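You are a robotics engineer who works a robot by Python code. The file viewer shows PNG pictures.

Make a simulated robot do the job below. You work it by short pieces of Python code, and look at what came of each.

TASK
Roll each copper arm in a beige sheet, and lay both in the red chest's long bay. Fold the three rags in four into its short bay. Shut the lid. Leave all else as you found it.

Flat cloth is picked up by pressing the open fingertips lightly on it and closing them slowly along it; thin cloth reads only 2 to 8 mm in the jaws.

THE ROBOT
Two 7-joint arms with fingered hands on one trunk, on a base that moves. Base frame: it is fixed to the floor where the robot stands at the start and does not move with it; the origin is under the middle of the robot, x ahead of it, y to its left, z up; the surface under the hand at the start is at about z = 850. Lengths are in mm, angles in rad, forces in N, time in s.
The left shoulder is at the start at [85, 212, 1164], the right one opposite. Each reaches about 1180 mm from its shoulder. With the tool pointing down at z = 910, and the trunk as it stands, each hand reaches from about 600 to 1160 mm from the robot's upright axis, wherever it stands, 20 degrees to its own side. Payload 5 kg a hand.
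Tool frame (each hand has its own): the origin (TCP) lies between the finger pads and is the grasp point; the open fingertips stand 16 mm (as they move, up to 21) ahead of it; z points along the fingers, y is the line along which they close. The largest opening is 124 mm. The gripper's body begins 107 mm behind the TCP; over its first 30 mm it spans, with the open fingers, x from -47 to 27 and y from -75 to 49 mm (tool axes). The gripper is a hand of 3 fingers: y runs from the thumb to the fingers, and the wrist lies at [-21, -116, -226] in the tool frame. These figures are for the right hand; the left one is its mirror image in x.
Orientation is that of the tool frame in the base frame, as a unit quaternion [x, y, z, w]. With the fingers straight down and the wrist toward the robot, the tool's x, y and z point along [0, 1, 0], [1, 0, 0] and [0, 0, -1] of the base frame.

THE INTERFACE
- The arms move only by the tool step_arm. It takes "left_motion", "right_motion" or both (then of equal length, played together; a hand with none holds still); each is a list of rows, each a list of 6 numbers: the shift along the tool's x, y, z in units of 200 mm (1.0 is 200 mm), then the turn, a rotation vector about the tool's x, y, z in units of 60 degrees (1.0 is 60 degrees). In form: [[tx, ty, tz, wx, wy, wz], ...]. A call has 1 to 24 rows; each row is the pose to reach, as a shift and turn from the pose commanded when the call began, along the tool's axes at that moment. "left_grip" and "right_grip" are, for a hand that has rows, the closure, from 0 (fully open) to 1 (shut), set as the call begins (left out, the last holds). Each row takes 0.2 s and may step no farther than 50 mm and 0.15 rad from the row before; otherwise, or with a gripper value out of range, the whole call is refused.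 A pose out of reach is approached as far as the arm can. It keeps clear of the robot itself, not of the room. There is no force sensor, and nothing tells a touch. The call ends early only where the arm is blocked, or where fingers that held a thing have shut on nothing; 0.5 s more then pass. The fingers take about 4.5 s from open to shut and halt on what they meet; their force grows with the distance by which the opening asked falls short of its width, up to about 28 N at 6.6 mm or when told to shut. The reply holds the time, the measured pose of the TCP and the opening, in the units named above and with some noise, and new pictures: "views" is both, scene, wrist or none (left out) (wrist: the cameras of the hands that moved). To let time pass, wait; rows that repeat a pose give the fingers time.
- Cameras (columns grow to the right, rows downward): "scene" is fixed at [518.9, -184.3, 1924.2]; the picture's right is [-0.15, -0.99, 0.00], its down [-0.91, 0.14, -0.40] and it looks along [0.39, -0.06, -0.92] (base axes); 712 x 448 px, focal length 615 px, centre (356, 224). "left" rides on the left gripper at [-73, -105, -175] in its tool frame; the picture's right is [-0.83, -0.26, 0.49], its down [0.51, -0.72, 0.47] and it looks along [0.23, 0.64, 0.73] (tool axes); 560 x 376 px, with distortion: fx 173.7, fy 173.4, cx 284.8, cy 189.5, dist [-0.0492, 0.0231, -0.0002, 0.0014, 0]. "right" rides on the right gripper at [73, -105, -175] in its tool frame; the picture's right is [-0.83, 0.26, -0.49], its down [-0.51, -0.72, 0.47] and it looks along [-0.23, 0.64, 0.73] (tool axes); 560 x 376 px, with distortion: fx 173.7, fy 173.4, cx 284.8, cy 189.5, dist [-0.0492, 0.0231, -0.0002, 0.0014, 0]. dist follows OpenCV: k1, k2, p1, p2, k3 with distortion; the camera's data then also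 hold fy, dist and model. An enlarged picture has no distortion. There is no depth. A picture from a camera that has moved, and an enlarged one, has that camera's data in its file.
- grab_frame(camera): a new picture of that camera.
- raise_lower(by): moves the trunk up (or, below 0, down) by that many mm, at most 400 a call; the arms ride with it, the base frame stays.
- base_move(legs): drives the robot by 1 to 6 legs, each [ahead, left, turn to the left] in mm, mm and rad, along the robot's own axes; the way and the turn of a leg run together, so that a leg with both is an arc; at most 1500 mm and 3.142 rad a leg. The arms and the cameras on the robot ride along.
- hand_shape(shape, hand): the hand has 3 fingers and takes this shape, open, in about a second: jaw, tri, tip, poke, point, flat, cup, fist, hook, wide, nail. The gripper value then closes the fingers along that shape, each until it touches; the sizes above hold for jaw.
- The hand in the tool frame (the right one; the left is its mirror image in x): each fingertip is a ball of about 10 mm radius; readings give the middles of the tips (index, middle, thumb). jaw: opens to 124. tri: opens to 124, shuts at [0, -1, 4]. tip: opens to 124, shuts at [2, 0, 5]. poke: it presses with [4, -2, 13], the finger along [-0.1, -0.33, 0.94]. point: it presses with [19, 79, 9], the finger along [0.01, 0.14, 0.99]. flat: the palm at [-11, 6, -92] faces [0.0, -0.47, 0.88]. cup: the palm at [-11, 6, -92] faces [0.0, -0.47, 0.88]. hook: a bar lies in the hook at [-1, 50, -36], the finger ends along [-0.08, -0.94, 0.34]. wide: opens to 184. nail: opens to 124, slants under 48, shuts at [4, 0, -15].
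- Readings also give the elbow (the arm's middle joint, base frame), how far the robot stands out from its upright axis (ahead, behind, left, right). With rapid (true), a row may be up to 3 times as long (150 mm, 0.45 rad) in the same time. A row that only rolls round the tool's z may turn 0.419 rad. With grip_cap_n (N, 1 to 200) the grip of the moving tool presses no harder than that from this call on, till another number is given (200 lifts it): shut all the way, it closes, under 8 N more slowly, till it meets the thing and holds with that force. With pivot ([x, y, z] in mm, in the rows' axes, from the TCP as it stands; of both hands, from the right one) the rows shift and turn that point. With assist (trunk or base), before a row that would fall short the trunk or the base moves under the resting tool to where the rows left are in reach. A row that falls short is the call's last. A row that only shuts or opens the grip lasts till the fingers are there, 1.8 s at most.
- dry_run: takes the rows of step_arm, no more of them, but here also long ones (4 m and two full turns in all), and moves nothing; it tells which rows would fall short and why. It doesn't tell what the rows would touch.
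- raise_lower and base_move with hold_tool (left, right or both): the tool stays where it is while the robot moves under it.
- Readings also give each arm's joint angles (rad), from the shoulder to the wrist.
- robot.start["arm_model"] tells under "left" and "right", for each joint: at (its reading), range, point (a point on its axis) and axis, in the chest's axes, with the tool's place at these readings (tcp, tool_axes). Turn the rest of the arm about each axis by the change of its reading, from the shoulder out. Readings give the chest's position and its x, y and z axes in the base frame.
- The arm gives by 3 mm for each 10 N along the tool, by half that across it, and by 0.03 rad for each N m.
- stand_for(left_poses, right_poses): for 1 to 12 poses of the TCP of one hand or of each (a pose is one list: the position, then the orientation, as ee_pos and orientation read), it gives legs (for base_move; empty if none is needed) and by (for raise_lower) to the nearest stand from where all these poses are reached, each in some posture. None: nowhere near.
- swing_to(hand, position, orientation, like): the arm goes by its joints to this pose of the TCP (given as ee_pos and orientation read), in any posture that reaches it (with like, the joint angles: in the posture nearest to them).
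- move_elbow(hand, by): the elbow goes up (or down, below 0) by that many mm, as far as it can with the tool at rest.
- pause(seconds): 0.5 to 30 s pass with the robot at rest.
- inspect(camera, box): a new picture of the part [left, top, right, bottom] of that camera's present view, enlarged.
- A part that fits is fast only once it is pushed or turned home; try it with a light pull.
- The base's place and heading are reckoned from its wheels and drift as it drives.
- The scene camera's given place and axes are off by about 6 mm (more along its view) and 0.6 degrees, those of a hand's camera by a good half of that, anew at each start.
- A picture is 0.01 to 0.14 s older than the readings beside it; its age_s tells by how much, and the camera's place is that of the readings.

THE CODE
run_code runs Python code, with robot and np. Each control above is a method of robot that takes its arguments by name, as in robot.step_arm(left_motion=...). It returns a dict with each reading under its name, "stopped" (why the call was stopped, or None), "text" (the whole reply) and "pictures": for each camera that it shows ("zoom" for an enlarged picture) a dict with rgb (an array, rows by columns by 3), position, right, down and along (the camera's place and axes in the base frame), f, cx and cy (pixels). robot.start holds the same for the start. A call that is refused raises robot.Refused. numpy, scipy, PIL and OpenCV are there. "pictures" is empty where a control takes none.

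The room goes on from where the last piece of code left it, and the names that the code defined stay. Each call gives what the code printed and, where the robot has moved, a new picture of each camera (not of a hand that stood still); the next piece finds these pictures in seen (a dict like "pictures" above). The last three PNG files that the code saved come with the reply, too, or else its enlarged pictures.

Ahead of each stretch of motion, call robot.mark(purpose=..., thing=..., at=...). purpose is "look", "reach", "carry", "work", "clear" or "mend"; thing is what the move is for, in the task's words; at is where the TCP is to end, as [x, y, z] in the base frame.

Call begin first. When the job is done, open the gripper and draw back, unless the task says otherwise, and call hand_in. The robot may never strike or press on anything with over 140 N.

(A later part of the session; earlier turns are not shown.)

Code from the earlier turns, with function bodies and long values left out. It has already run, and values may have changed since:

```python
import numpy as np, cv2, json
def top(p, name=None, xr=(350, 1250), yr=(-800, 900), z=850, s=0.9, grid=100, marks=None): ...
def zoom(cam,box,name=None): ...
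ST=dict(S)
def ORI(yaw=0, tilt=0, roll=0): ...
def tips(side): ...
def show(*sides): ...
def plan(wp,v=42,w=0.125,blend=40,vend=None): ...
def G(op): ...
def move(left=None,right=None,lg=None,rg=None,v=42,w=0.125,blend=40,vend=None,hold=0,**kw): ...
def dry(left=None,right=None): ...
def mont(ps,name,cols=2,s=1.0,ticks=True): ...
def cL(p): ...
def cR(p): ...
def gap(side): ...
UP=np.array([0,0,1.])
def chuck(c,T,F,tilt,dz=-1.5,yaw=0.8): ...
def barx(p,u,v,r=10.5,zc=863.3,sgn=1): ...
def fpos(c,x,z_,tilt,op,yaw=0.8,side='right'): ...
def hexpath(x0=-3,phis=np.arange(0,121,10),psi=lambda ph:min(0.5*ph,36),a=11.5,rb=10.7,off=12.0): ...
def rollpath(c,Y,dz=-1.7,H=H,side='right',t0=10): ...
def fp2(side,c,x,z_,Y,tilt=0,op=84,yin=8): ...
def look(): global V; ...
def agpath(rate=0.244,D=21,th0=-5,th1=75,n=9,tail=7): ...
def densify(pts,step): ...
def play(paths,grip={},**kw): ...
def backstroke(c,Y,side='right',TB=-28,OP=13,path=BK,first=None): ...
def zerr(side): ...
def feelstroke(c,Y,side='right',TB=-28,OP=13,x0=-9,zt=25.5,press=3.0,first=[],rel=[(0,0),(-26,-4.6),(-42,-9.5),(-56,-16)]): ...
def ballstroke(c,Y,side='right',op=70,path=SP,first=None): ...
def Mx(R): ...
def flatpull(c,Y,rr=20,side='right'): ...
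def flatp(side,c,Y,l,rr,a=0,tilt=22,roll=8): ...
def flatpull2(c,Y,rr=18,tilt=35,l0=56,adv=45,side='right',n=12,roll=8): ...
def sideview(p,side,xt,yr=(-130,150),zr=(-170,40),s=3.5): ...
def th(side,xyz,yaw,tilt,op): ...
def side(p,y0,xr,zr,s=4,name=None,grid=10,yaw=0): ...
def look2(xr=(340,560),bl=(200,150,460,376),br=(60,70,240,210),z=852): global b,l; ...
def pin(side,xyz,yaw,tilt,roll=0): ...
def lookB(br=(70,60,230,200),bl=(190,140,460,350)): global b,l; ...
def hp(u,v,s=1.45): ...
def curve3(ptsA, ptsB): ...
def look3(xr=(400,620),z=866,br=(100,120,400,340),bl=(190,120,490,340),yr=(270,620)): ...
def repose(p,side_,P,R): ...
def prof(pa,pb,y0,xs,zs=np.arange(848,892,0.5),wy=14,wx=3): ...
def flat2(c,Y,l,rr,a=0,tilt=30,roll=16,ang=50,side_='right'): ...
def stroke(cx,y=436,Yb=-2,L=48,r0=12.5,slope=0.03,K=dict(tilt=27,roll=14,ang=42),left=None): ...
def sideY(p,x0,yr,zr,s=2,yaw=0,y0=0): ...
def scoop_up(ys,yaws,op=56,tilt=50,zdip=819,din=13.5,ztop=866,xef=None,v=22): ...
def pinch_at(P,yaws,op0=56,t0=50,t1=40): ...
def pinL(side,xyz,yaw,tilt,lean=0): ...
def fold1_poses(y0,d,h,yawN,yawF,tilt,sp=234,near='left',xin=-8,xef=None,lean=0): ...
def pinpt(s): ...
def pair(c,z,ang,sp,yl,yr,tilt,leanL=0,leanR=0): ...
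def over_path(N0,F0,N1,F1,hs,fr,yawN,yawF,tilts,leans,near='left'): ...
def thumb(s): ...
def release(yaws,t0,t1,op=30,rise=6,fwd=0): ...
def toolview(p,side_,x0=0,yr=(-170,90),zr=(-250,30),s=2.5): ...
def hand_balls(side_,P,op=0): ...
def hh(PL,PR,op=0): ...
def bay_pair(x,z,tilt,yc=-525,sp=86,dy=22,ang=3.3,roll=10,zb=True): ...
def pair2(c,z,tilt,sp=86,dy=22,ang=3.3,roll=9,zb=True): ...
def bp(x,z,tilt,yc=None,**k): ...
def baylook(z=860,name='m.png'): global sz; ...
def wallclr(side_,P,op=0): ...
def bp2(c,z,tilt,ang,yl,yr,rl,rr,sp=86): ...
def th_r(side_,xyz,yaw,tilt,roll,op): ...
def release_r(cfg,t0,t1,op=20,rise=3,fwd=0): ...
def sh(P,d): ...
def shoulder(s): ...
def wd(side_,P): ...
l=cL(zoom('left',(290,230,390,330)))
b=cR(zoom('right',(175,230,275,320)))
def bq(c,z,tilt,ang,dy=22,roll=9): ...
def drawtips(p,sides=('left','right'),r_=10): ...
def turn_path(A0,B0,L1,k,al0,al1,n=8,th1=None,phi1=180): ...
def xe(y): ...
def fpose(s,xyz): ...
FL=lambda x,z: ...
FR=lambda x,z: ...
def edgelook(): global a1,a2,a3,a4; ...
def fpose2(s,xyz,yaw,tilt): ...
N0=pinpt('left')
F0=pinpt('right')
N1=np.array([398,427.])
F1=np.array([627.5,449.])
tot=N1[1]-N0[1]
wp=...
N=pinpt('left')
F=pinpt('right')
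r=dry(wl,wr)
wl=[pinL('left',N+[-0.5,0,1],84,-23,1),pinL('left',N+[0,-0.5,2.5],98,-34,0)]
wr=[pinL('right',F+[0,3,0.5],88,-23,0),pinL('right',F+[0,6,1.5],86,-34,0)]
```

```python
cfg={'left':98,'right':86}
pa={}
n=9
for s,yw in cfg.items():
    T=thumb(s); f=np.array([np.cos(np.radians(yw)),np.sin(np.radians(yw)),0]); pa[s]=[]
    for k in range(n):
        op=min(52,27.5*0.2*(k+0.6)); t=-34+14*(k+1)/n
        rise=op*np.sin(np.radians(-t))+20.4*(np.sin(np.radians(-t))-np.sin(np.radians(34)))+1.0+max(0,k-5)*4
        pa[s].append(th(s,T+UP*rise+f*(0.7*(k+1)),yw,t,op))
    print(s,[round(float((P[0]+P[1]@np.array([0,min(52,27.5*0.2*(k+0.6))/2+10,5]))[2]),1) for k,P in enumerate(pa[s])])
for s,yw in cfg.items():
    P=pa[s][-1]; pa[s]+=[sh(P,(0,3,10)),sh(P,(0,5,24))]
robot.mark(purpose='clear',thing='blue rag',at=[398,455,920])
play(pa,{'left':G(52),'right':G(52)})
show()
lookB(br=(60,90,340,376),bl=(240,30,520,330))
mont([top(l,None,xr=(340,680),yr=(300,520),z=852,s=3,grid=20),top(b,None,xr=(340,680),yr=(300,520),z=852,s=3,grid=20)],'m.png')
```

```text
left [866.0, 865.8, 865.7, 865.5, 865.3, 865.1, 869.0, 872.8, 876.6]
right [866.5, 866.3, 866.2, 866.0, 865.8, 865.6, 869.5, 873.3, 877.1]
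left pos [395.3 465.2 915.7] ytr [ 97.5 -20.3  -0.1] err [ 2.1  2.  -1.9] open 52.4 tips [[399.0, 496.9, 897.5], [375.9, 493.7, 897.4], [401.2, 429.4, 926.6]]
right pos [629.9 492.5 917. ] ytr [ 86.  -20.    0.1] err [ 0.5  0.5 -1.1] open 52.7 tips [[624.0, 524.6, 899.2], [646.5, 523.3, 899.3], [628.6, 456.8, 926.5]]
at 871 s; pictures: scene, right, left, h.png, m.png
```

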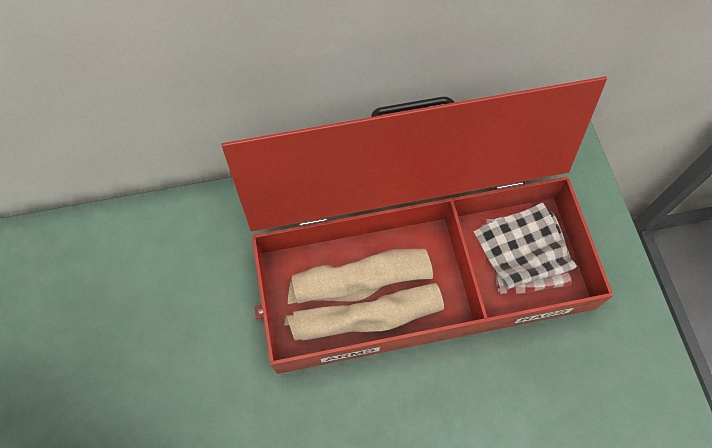

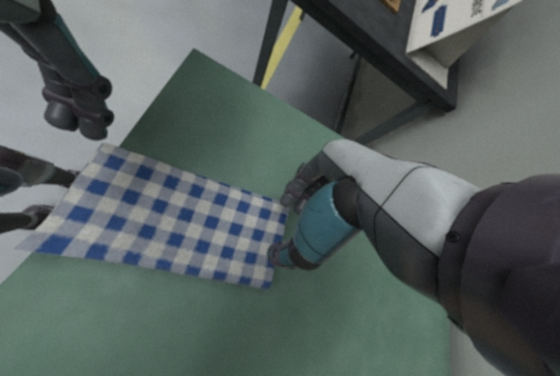

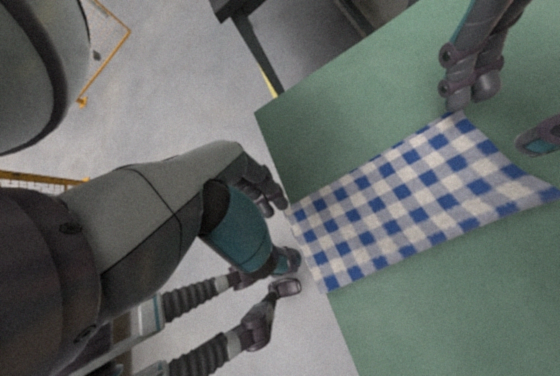

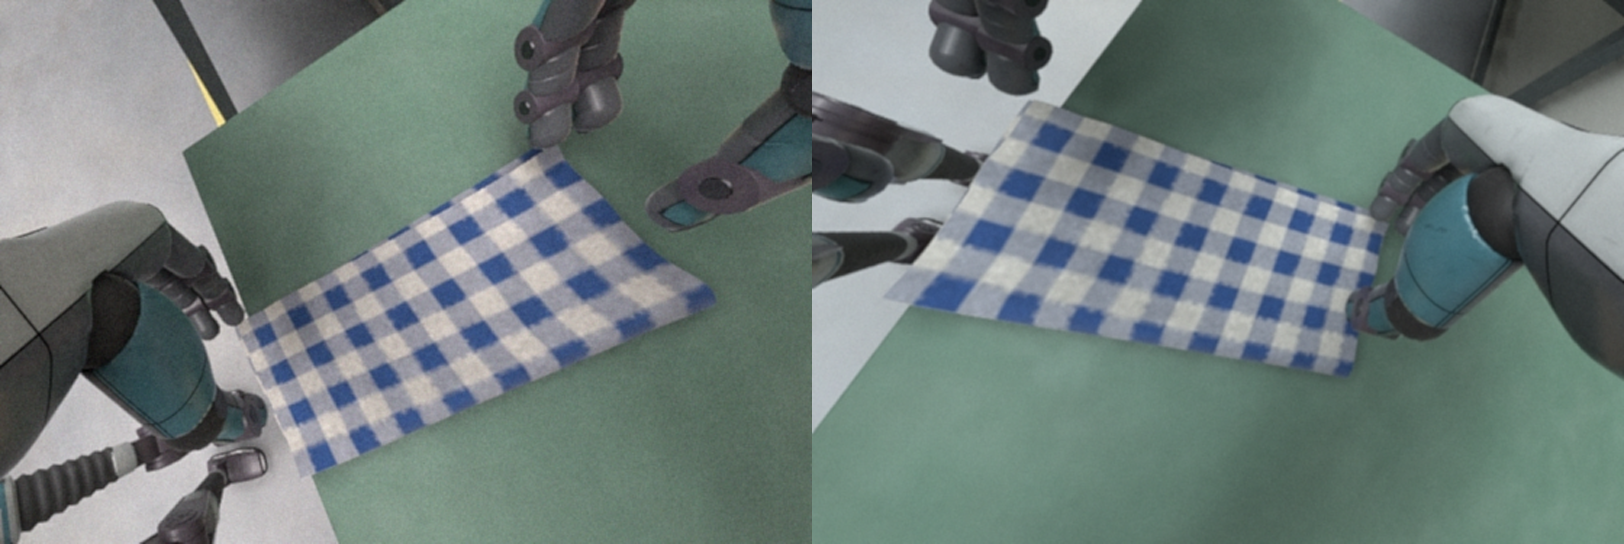

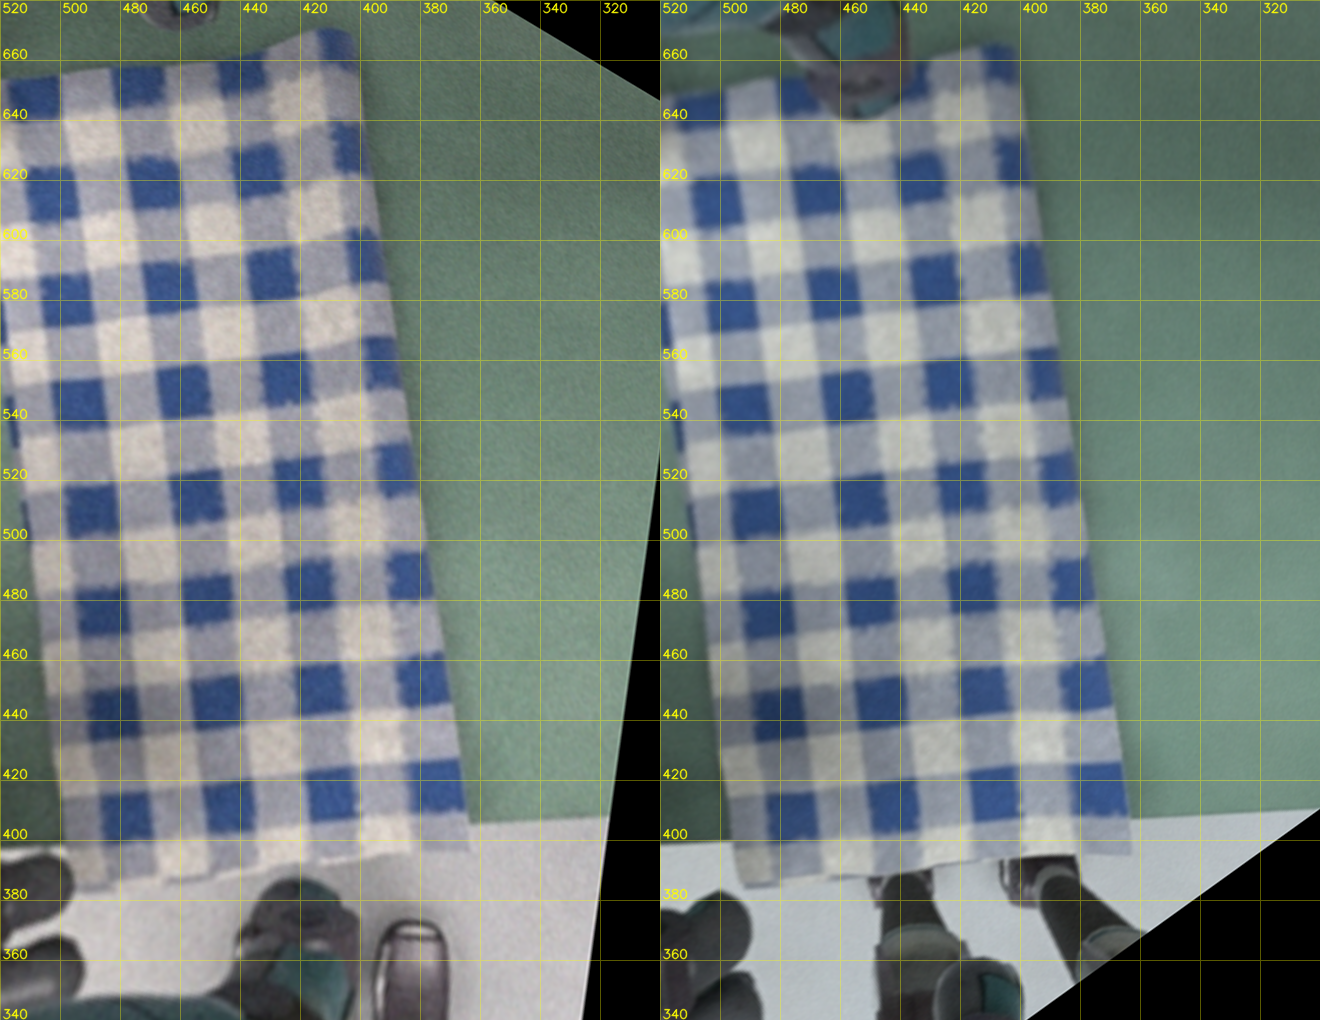

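```python
def fp3(s,xyz,yaw,tilt,op=52):
    R=ORI(yaw,tilt); loc=np.array([4 if s=='left' else -4,op/2+10.3,5.0]); return (np.array(xyz,float)-R@loc,R)
yw2={'left':-22,'right':24}
TL2=(xe(466)+20,466); TR2=(xe(398)+24,398)
wl=[pin('left',(440,480,925),62,0),pin('left',(450,490,920),20,22),fp3('left',(TL2[0]+8,TL2[1]+8,905),-15,44),fp3('left',(*TL2,874),-22,50)]
wr=[pin('right',(600,420,935),70,0),pin('right',(520,350,935),50,22),fp3('right',(TR2[0]+12,TR2[1]-14,912),30,44),fp3('right',(*TR2,880),24,50)]
pa=plan({'left':wl,'right':wr},36,0.14,30)
print([hh(p,q,52) for p,q in zip(pa['left'],pa['right'])]); print([wd('left',p) for p in pa['left']],[wd('right',p) for p in pa['right']])
for s in pa:
    out=[]
    for P in pa[s]:
        B,rad=hand_balls(s,P,52); dx=np.maximum(0,xe(B[:,1])-B[:,0]); dz=np.maximum(0,B[:,2]-853); out.append(round(float((np.hypot(dx,dz)-rad).min())))
    print(s,out)
r=dry(wl,wr)
```

```text
[34.2, 22.3, 12.1, 4.6, -0.0, -1.1, 1.5, 7.3, 17.6, 31.5, 45.4, 56.4, 61.7, 65.3, 64.6, 55.3, 45.4, 34.1, 27.0]
[424, 426, 428, 428, 426, 418, 403, 389, 376, 364, 354, 345, 341, 343, 352, 368, 390, 418, 437] [777, 753, 728, 704, 680, 652, 622, 591, 561, 533, 508, 482, 458, 441, 430, 428, 437, 458, 474]
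left [40, 44, 49, 53, 57, 60, 59, 57, 53, 49, 45, 38, 30, 20, 13, 10, 13, 16, 11]
right [41, 48, 54, 61, 67, 71, 71, 69, 66, 64, 60, 54, 43, 31, 20, 8, 4, 11, 13]
left hand would fall short: row 3, 4 (row 3: joint 4 at its end (1 is at the shoulder); short by 70.0 mm and 0.733 rad; another posture of the arm reaches the last pose; with assist the robot looks for a place from which the rows are in reach)
left fingertips at the last pose, as now bent (base frame): [[411.0, 455.0, 872.0], [420.0, 476.0, 873.0], [369.0, 480.0, 819.0]]
right fingertips at the last pose, as now bent (base frame): [[418.0, 408.0, 879.0], [428.0, 388.0, 879.0], [377.0, 380.0, 825.0]]
at 871 s; pictures: scene
```

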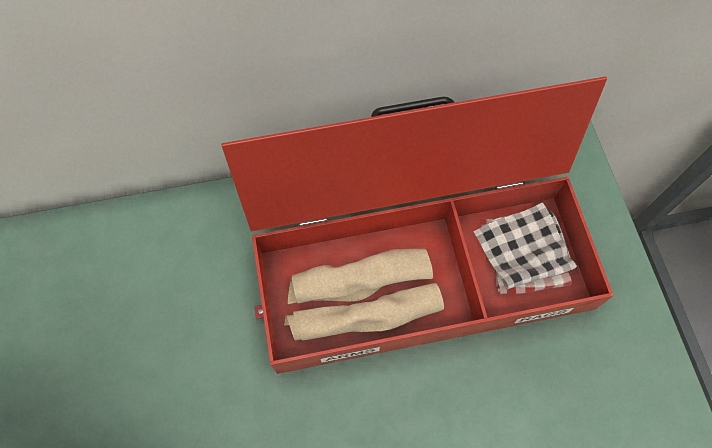

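```python
def pathchk(pa,op):
    print('hh',[round(hh(p,q,op)) for p,q in zip(pa['left'],pa['right'])]); print('wd',[wd('left',p) for p in pa['left']],[wd('right',p) for p in pa['right']])
    for s in pa:
        out=[]
        for P in pa[s]:
            B,rad=hand_balls(s,P,op); dx=np.maximum(0,xe(B[:,1])-B[:,0]); dz=np.maximum(0,B[:,2]-853); out.append(round(float((np.hypot(dx,dz)-rad).min())))
        print(s,out)
wl=[pin('left',(430,545,925),60,0),pin('left',(500,570,915),12,30),th('left',(405,530,882),-16,49,52),th('left',(xe(490)-50,497,872),-22,50,52),th('left',(xe(490)-48,490,822),-22,50,52),fp3('left',(*TL2,871),-22,50)]
wr=[pin('right',(650,400,930),72,0),pin('right',(590,310,922),48,30),th('right',(430,325,888),30,49,52),th('right',(xe(380)-48,362,876),24,50,52),th('right',(xe(380)-46,370,828),24,50,52),fp3('right',(*TR2,878),24,50)]
pa=plan({'left':wl,'right':wr},36,0.14,22)
pathchk(pa,52)
r=dry(wl,wr)
```

```text
hh [40, 41, 48, 61, 78, 92, 105, 116, 128, 142, 159, 178, 193, 196, 183, 163, 143, 120, 92, 64, 51, 38, 27]
wd [421, 420, 417, 413, 409, 407, 395, 386, 380, 377, 377, 379, 381, 383, 382, 386, 396, 400, 392, 394, 418, 434, 439] [782, 767, 751, 736, 723, 706, 682, 655, 630, 607, 585, 565, 547, 515, 483, 458, 441, 429, 421, 424, 449, 467, 476]
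left [39, 43, 48, 52, 57, 60, 60, 56, 52, 48, 44, 40, 37, 32, 28, 24, 20, 16, 22, 37, 25, 10, 8]
right [40, 45, 51, 56, 61, 65, 65, 62, 58, 54, 50, 47, 43, 39, 35, 30, 26, 22, 22, 37, 31, 16, 13]
every row is in reach
left fingertips at the last pose, as now bent (base frame): [[411.0, 455.0, 869.0], [420.0, 476.0, 870.0], [369.0, 480.0, 816.0]]
right fingertips at the last pose, as now bent (base frame): [[418.0, 408.0, 877.0], [428.0, 387.0, 877.0], [377.0, 380.0, 823.0]]
at 871 s; pictures: scene
```

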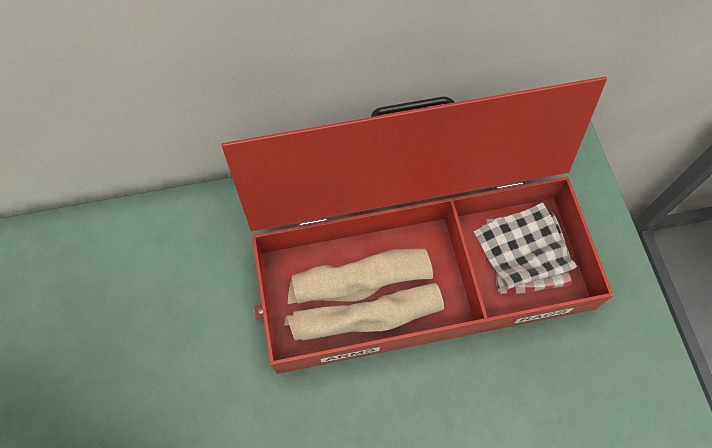

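```python
robot.mark(purpose='reach',thing='blue rag',at=[415,466,870])
play(pa)
show()
def edgelook2(yl_,yr_,bl=(240,150,420,290),br=(140,130,330,280)):
    global l,b
    l=cL(zoom('left',bl)); b=cR(zoom('right',br)); mont([l,b],'h.png',s=1.45)
    mont([side(b,yl_,(350,460),(795,885),s=6),side(l,yr_,(350,460),(795,885),s=6)],'m.png')
edgelook2(497,366)
```

```text
left pos [389.1 472.  846.4] ytr [-22.   49.8  -0.2] err [ 1.2 -0.2 -0.8] open 52.4 tips [[411.8, 454.5, 869.4], [420.6, 476.1, 869.1], [367.7, 479.2, 816.0]]
right pos [396.8 389.4 852.5] ytr [24.3 50.2 -0.1] err [ 0.5 -0.5 -1.6] open 52.4 tips [[418.5, 408.1, 876.2], [427.7, 387.6, 876.5], [378.1, 379.7, 822.2]]
at 876 s; pictures: scene, right, left, h.png, m.png
```

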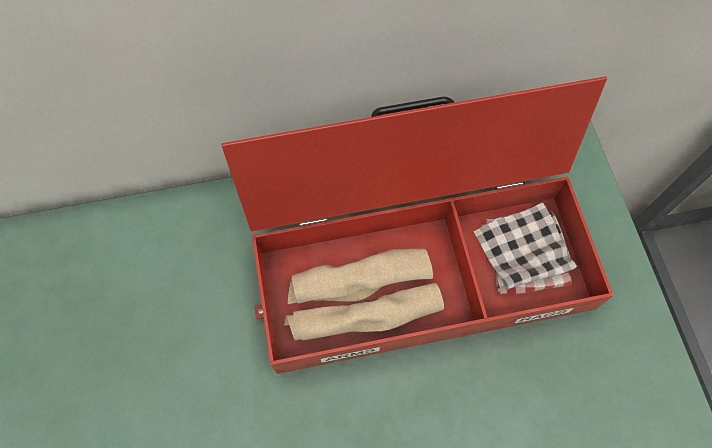

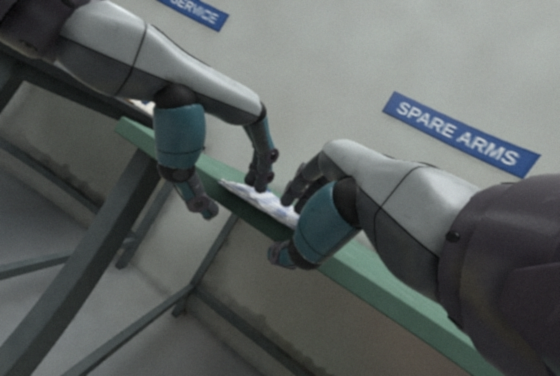

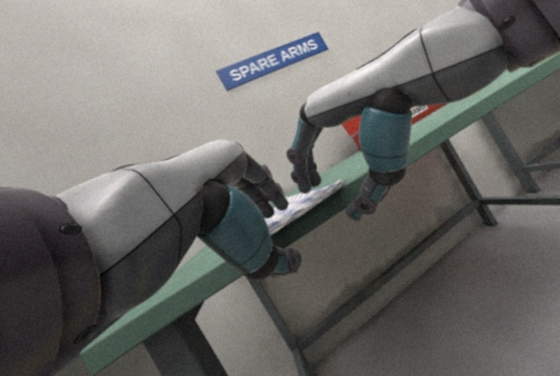

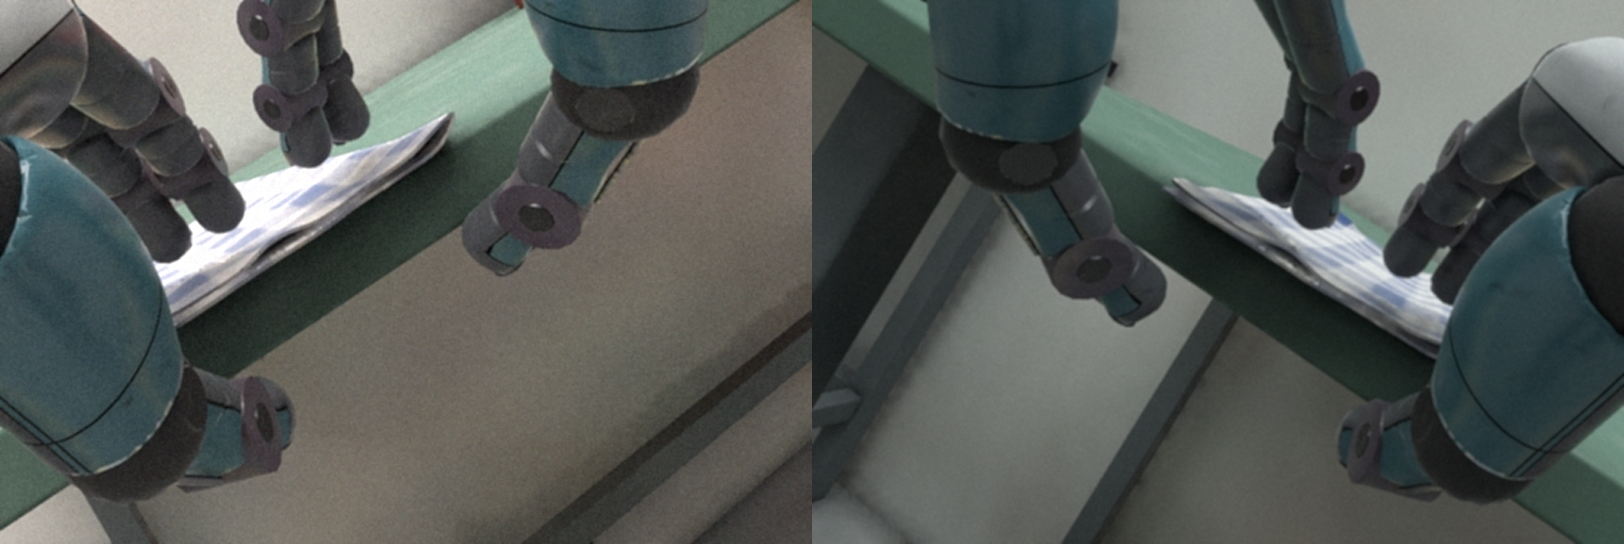

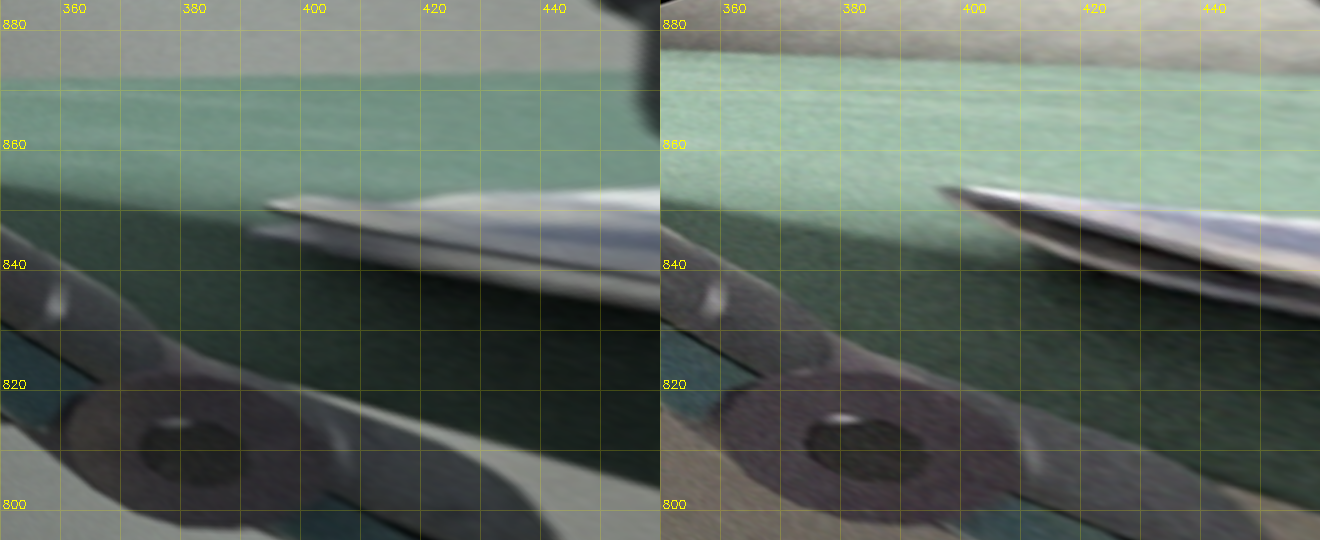

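```python
robot.mark(purpose='work',thing='blue rag',at=[408,466,860])
move([fp3('left',(*TL2,860),-22,50)],[fp3('right',(*TR2,864.5),24,50)],v=8)
print(zerr('left'),zerr('right'),tips('left').round(1).tolist(),tips('right').round(1).tolist())
print(ST['left_fingertips'],ST['right_fingertips'])
edgelook2(497,366)
```

```text
-0.07149003212066418 -1.1859248268197007 [[412.0, 455.2, 859.1], [420.8, 476.8, 858.8], [367.9, 479.9, 805.7]] [[418.5, 408.1, 863.1], [427.7, 387.6, 863.4], [378.1, 379.7, 809.1]]
[[-8.3, 35.4, 5.4], [15.0, 35.6, 5.5], [-0.7, -37.7, 3.4]] [[7.6, 36.1, 5.0], [-14.9, 35.9, 4.8], [-0.6, -36.7, 4.2]]
at 877 s; pictures: scene, right, left, h.png, m.png
```

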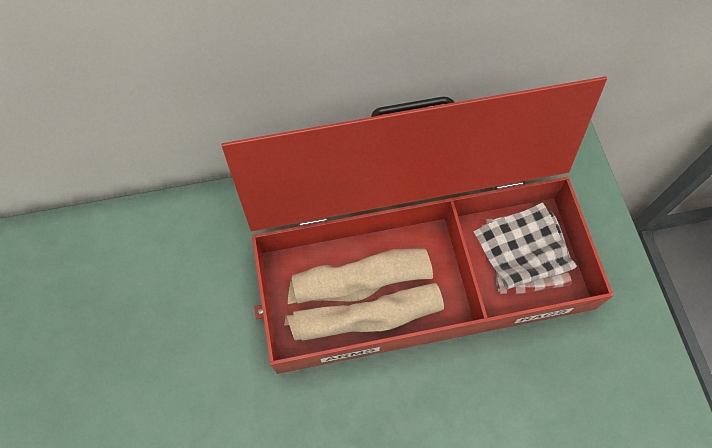

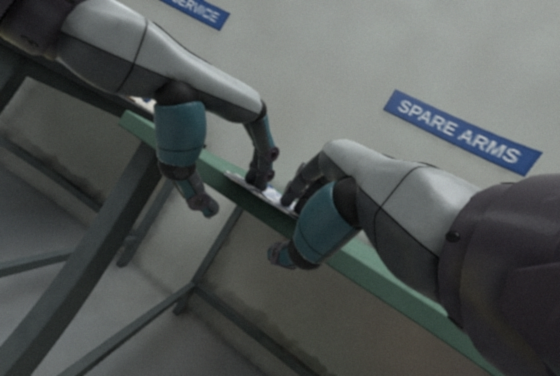

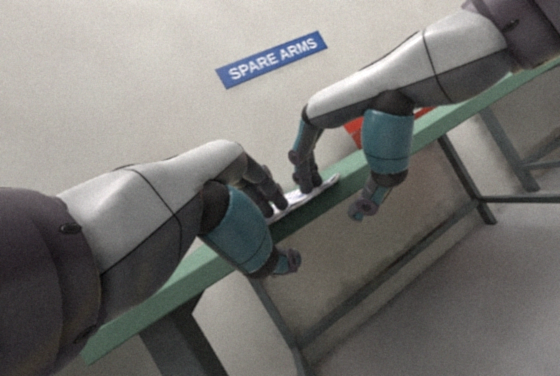

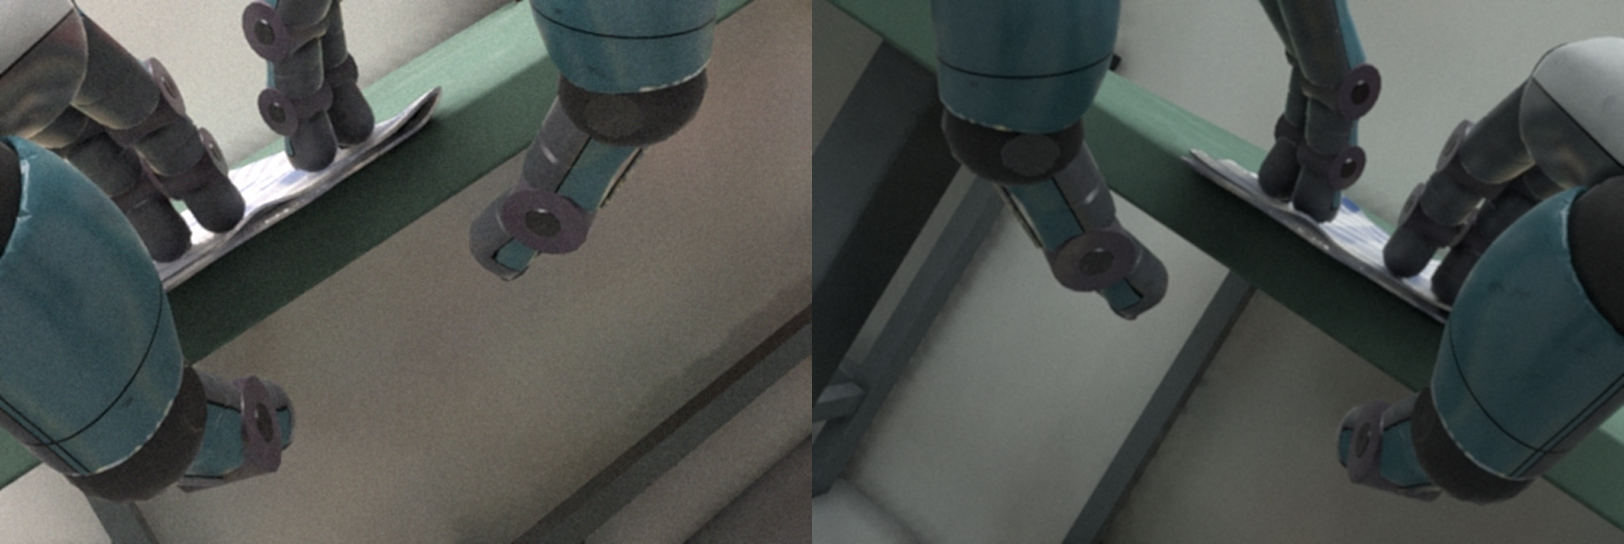

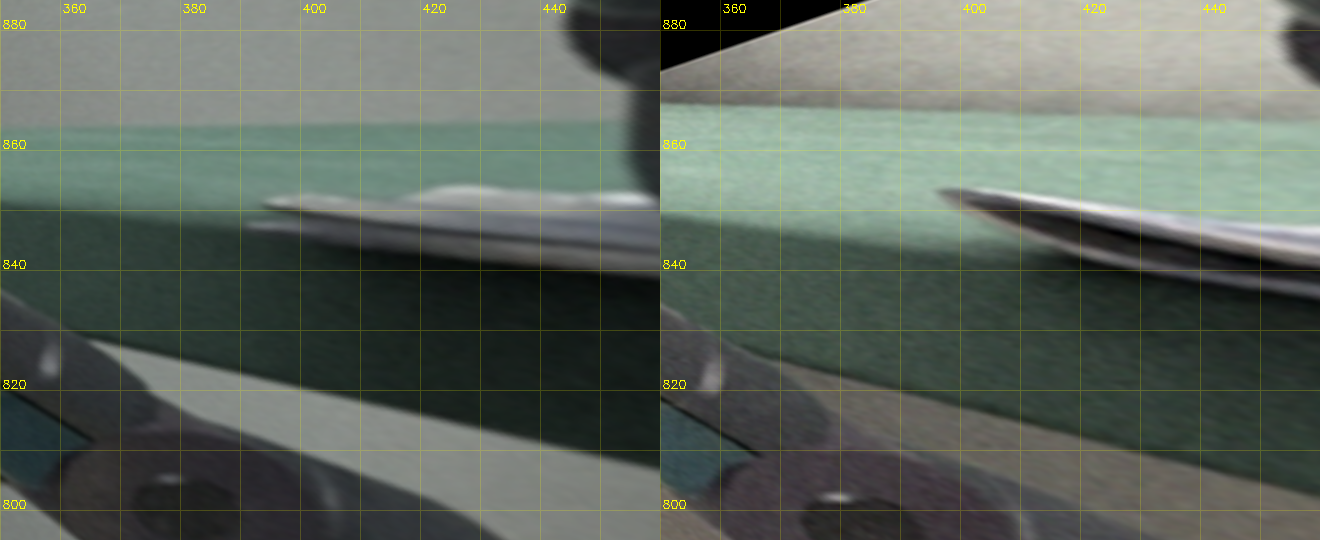

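```python
move([fp3('left',(*TL2,858),-22,50),fp3('left',(TL2[0]-7.5,TL2[1],858),-22,50)],[fp3('right',(*TR2,862.3),24,50),fp3('right',(TR2[0]-12.5,TR2[1],862.3),24,50)],v=4,blend=1)
print(zerr('left'),zerr('right'),tips('left').round(1).tolist(),tips('right').round(1).tolist())
print(ST['left_fingertips'],ST['right_fingertips'])
edgelook2(497,366)
```

```text
0.8285099678793131 -0.585924826819678 [[404.3, 454.8, 858.7], [413.6, 476.8, 859.5], [360.9, 479.4, 803.4]] [[405.5, 408.2, 861.6], [414.7, 387.7, 861.8], [365.1, 379.8, 807.4]]
[[-8.0, 36.1, 5.2], [15.8, 37.3, 5.0], [-0.4, -38.0, 4.7]] [[7.6, 36.1, 5.0], [-14.9, 35.9, 4.8], [-0.6, -36.7, 4.2]]
at 879 s; pictures: scene, right, left, h.png, m.png
```

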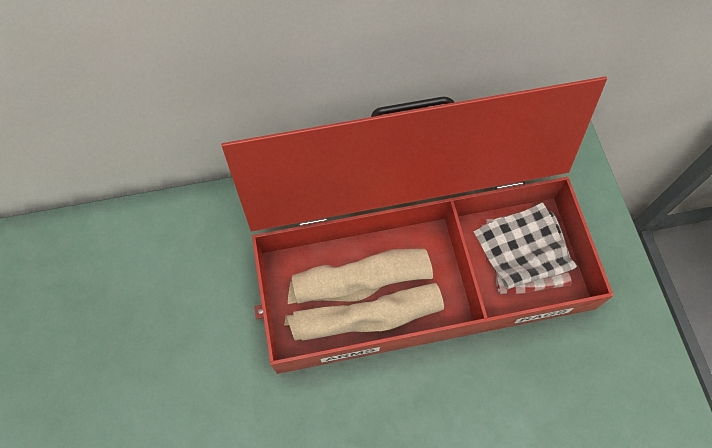

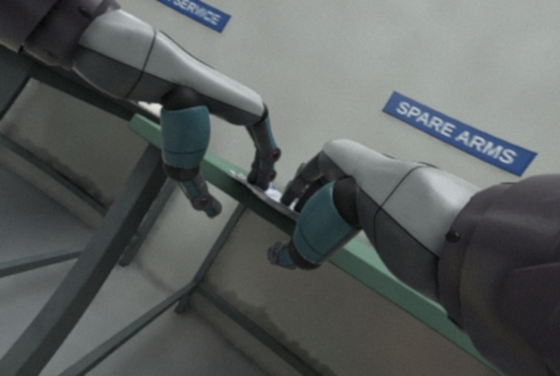

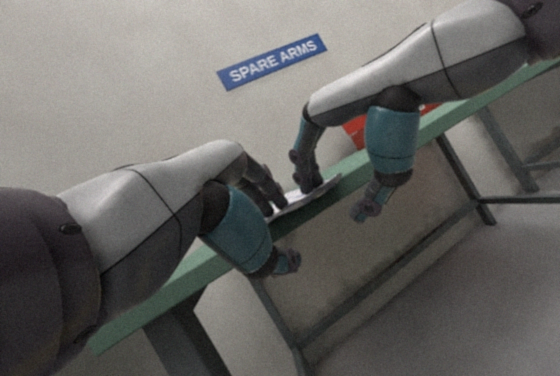

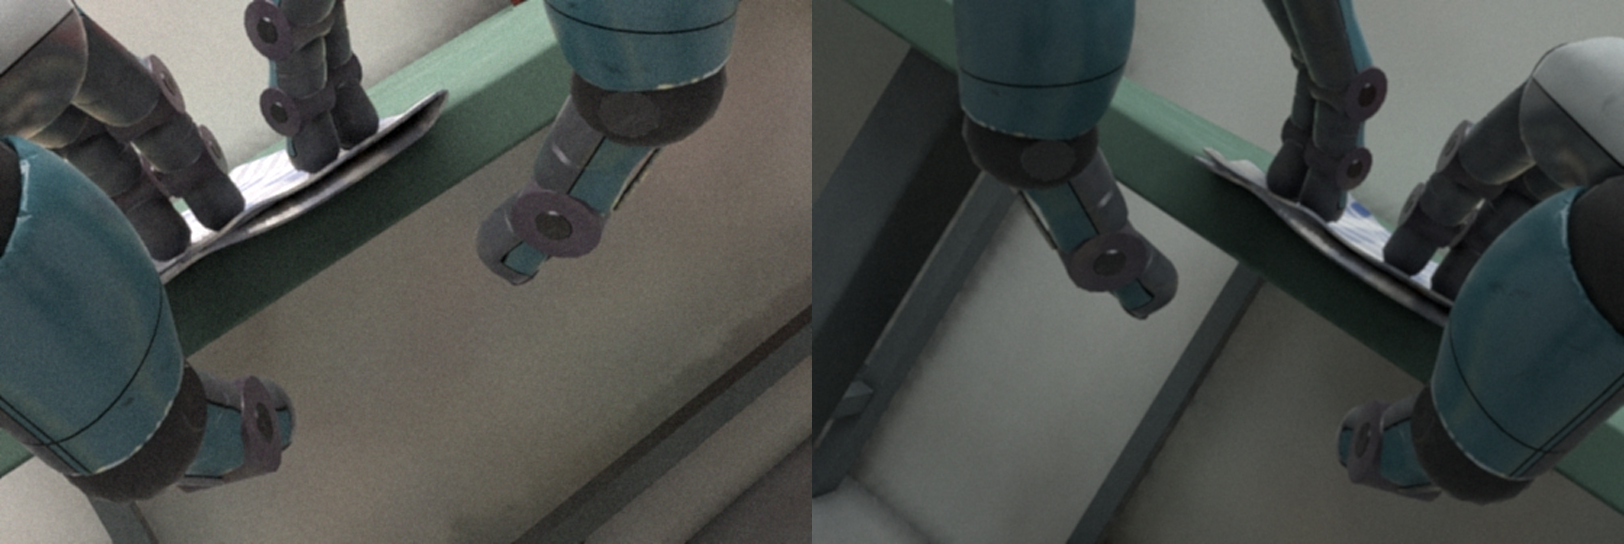

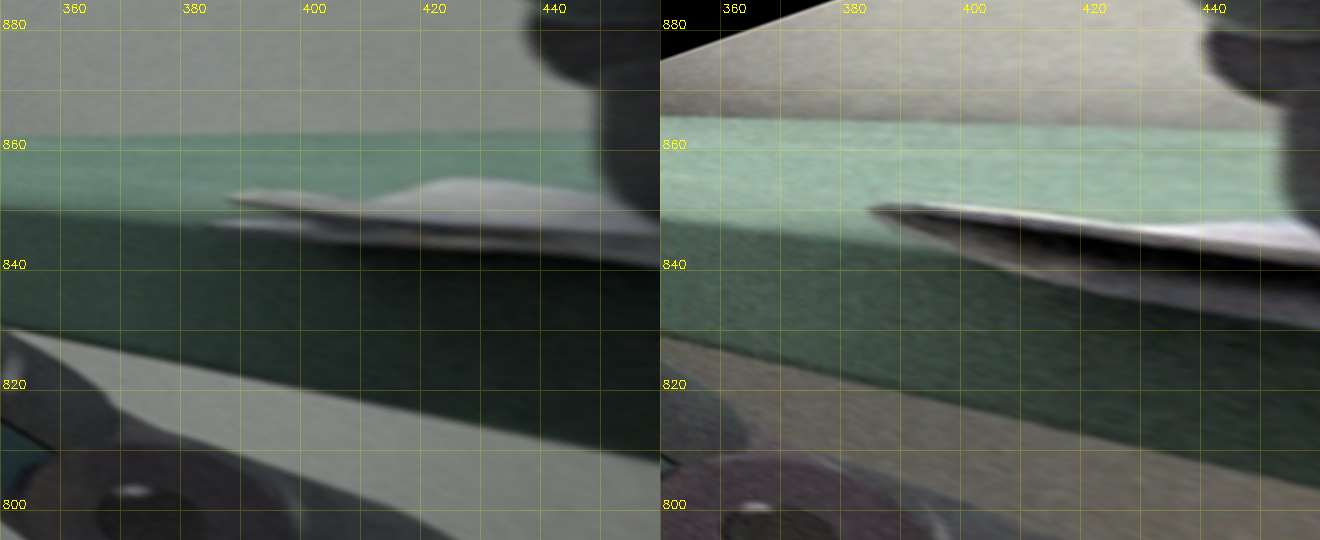

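```python
ys2={'left':481,'right':381}
robot.mark(purpose='reach',thing='blue rag',at=[400,473,890])
wp={}
for s in ys2:
    y=ys2[s]; x=xe(y)-13.5; t=tips(s)[2]; z=0 if s=='left' else 3
    wp[s]=[th(s,t+[1,0,10],yw2[s],50,52),th(s,(x,y,822+z),yw2[s],50,52),th(s,(x,y,864+z),yw2[s],50,52)]
move(wp['left'],wp['right'],v=14,blend=5)
show()
edgelook2(497,366)
```

```text
left pos [402.4 473.6 892.1] ytr [-21.9  49.9  -0.1] err [ 1.   0.3 -1. ] open 52.1 tips [[424.4, 456.4, 915.3], [432.3, 478.8, 916.0], [382.7, 481.0, 862.2]]
right pos [406.  389.6 895.2] ytr [24.3 50.2 -0.1] err [-0.2 -0.7 -0.9] open 50.8 tips [[427.2, 408.4, 918.8], [435.7, 387.0, 918.1], [387.3, 379.9, 864.9]]
at 881 s; pictures: scene, right, left, h.png, m.png
```

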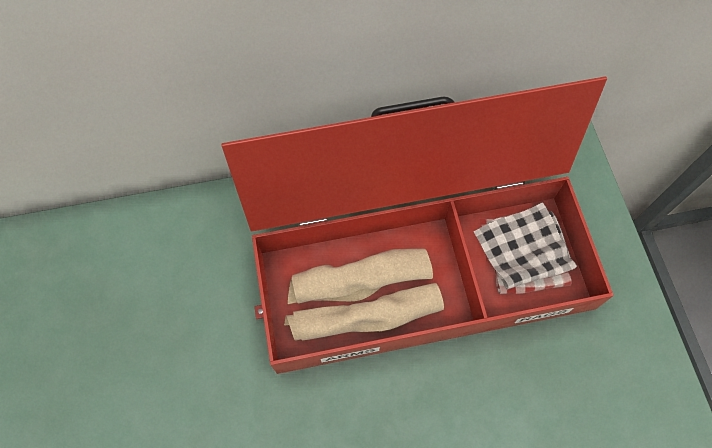

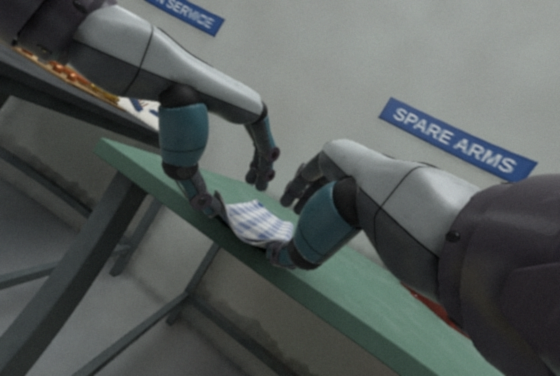

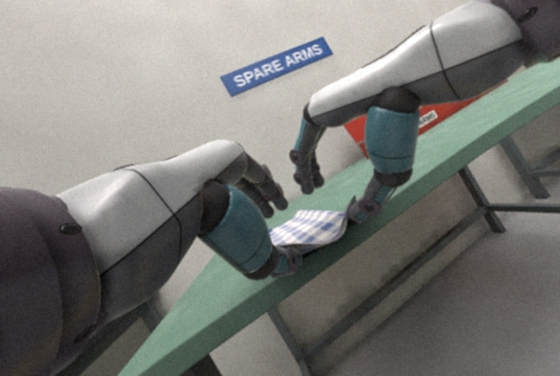

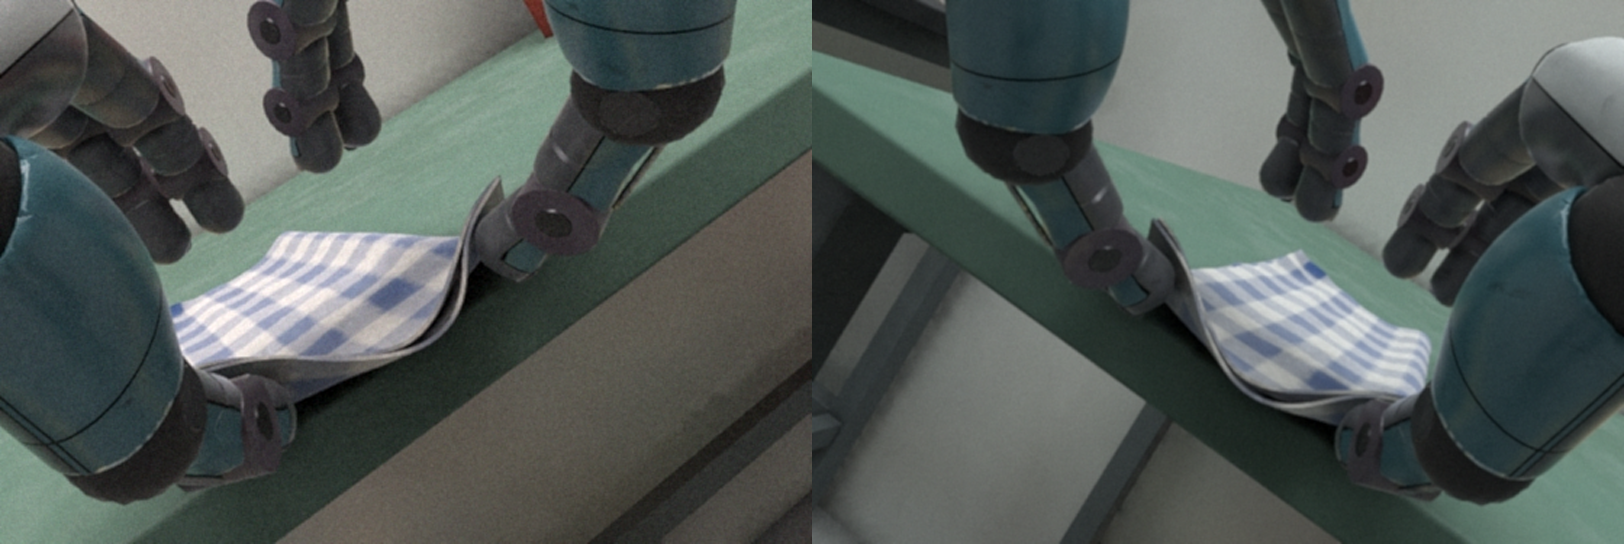

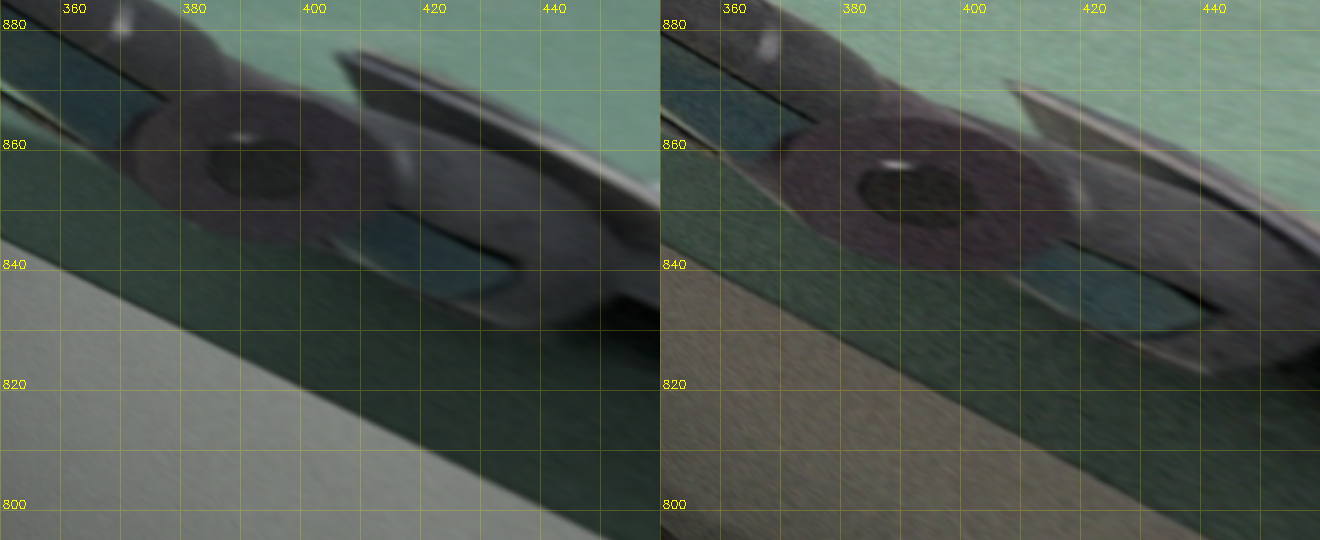

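```python
P={'left':(xe(481)-9.5,480,862.5),'right':(xe(381)-9.5,382,865.5)}
pinch_at(P,yw2,op0=52,t0=50,t1=31)
show(); print(gap('left'),gap('right')); print(ST['left_fingertips'],ST['right_fingertips'])
c1=cL(zoom('left',(255,160,385,265))); c2=cR(zoom('right',(175,150,310,260)))
mont([c1,c2],'h.png',s=1.7)
print(pinpt('left'),pinpt('right'),np.linalg.norm(pinpt('left')-pinpt('right')))
```

```text
left pos [393.1 477.2 869.3] ytr [-22.1  31.1   0. ] err [ 1.1 -0.2 -0.8] open 0.0 tips [[393.5, 466.5, 866.1], [402.8, 489.5, 865.5], [385.5, 481.2, 860.6]]
right pos [397.4 384.8 872.3] ytr [24.1 31.  -0.3] err [ 0.2 -0.3 -0.8] open 0.0 tips [[400.8, 395.5, 869.7], [408.0, 372.9, 869.7], [391.3, 381.1, 864.1]]
[17.6 19.8] [18.1 19.4]
[[-9.8, 2.1, 4.9], [15.0, 2.1, 5.4], [1.0, -11.7, 3.3]] [[8.3, 5.3, 5.9], [-15.2, 2.7, 4.7], [-0.7, -10.2, 3.7]]
[394.47  476.345 865.346] [399.721 386.24  868.346] 90.30699281801989
at 884 s; pictures: scene, right, left, h.png
```

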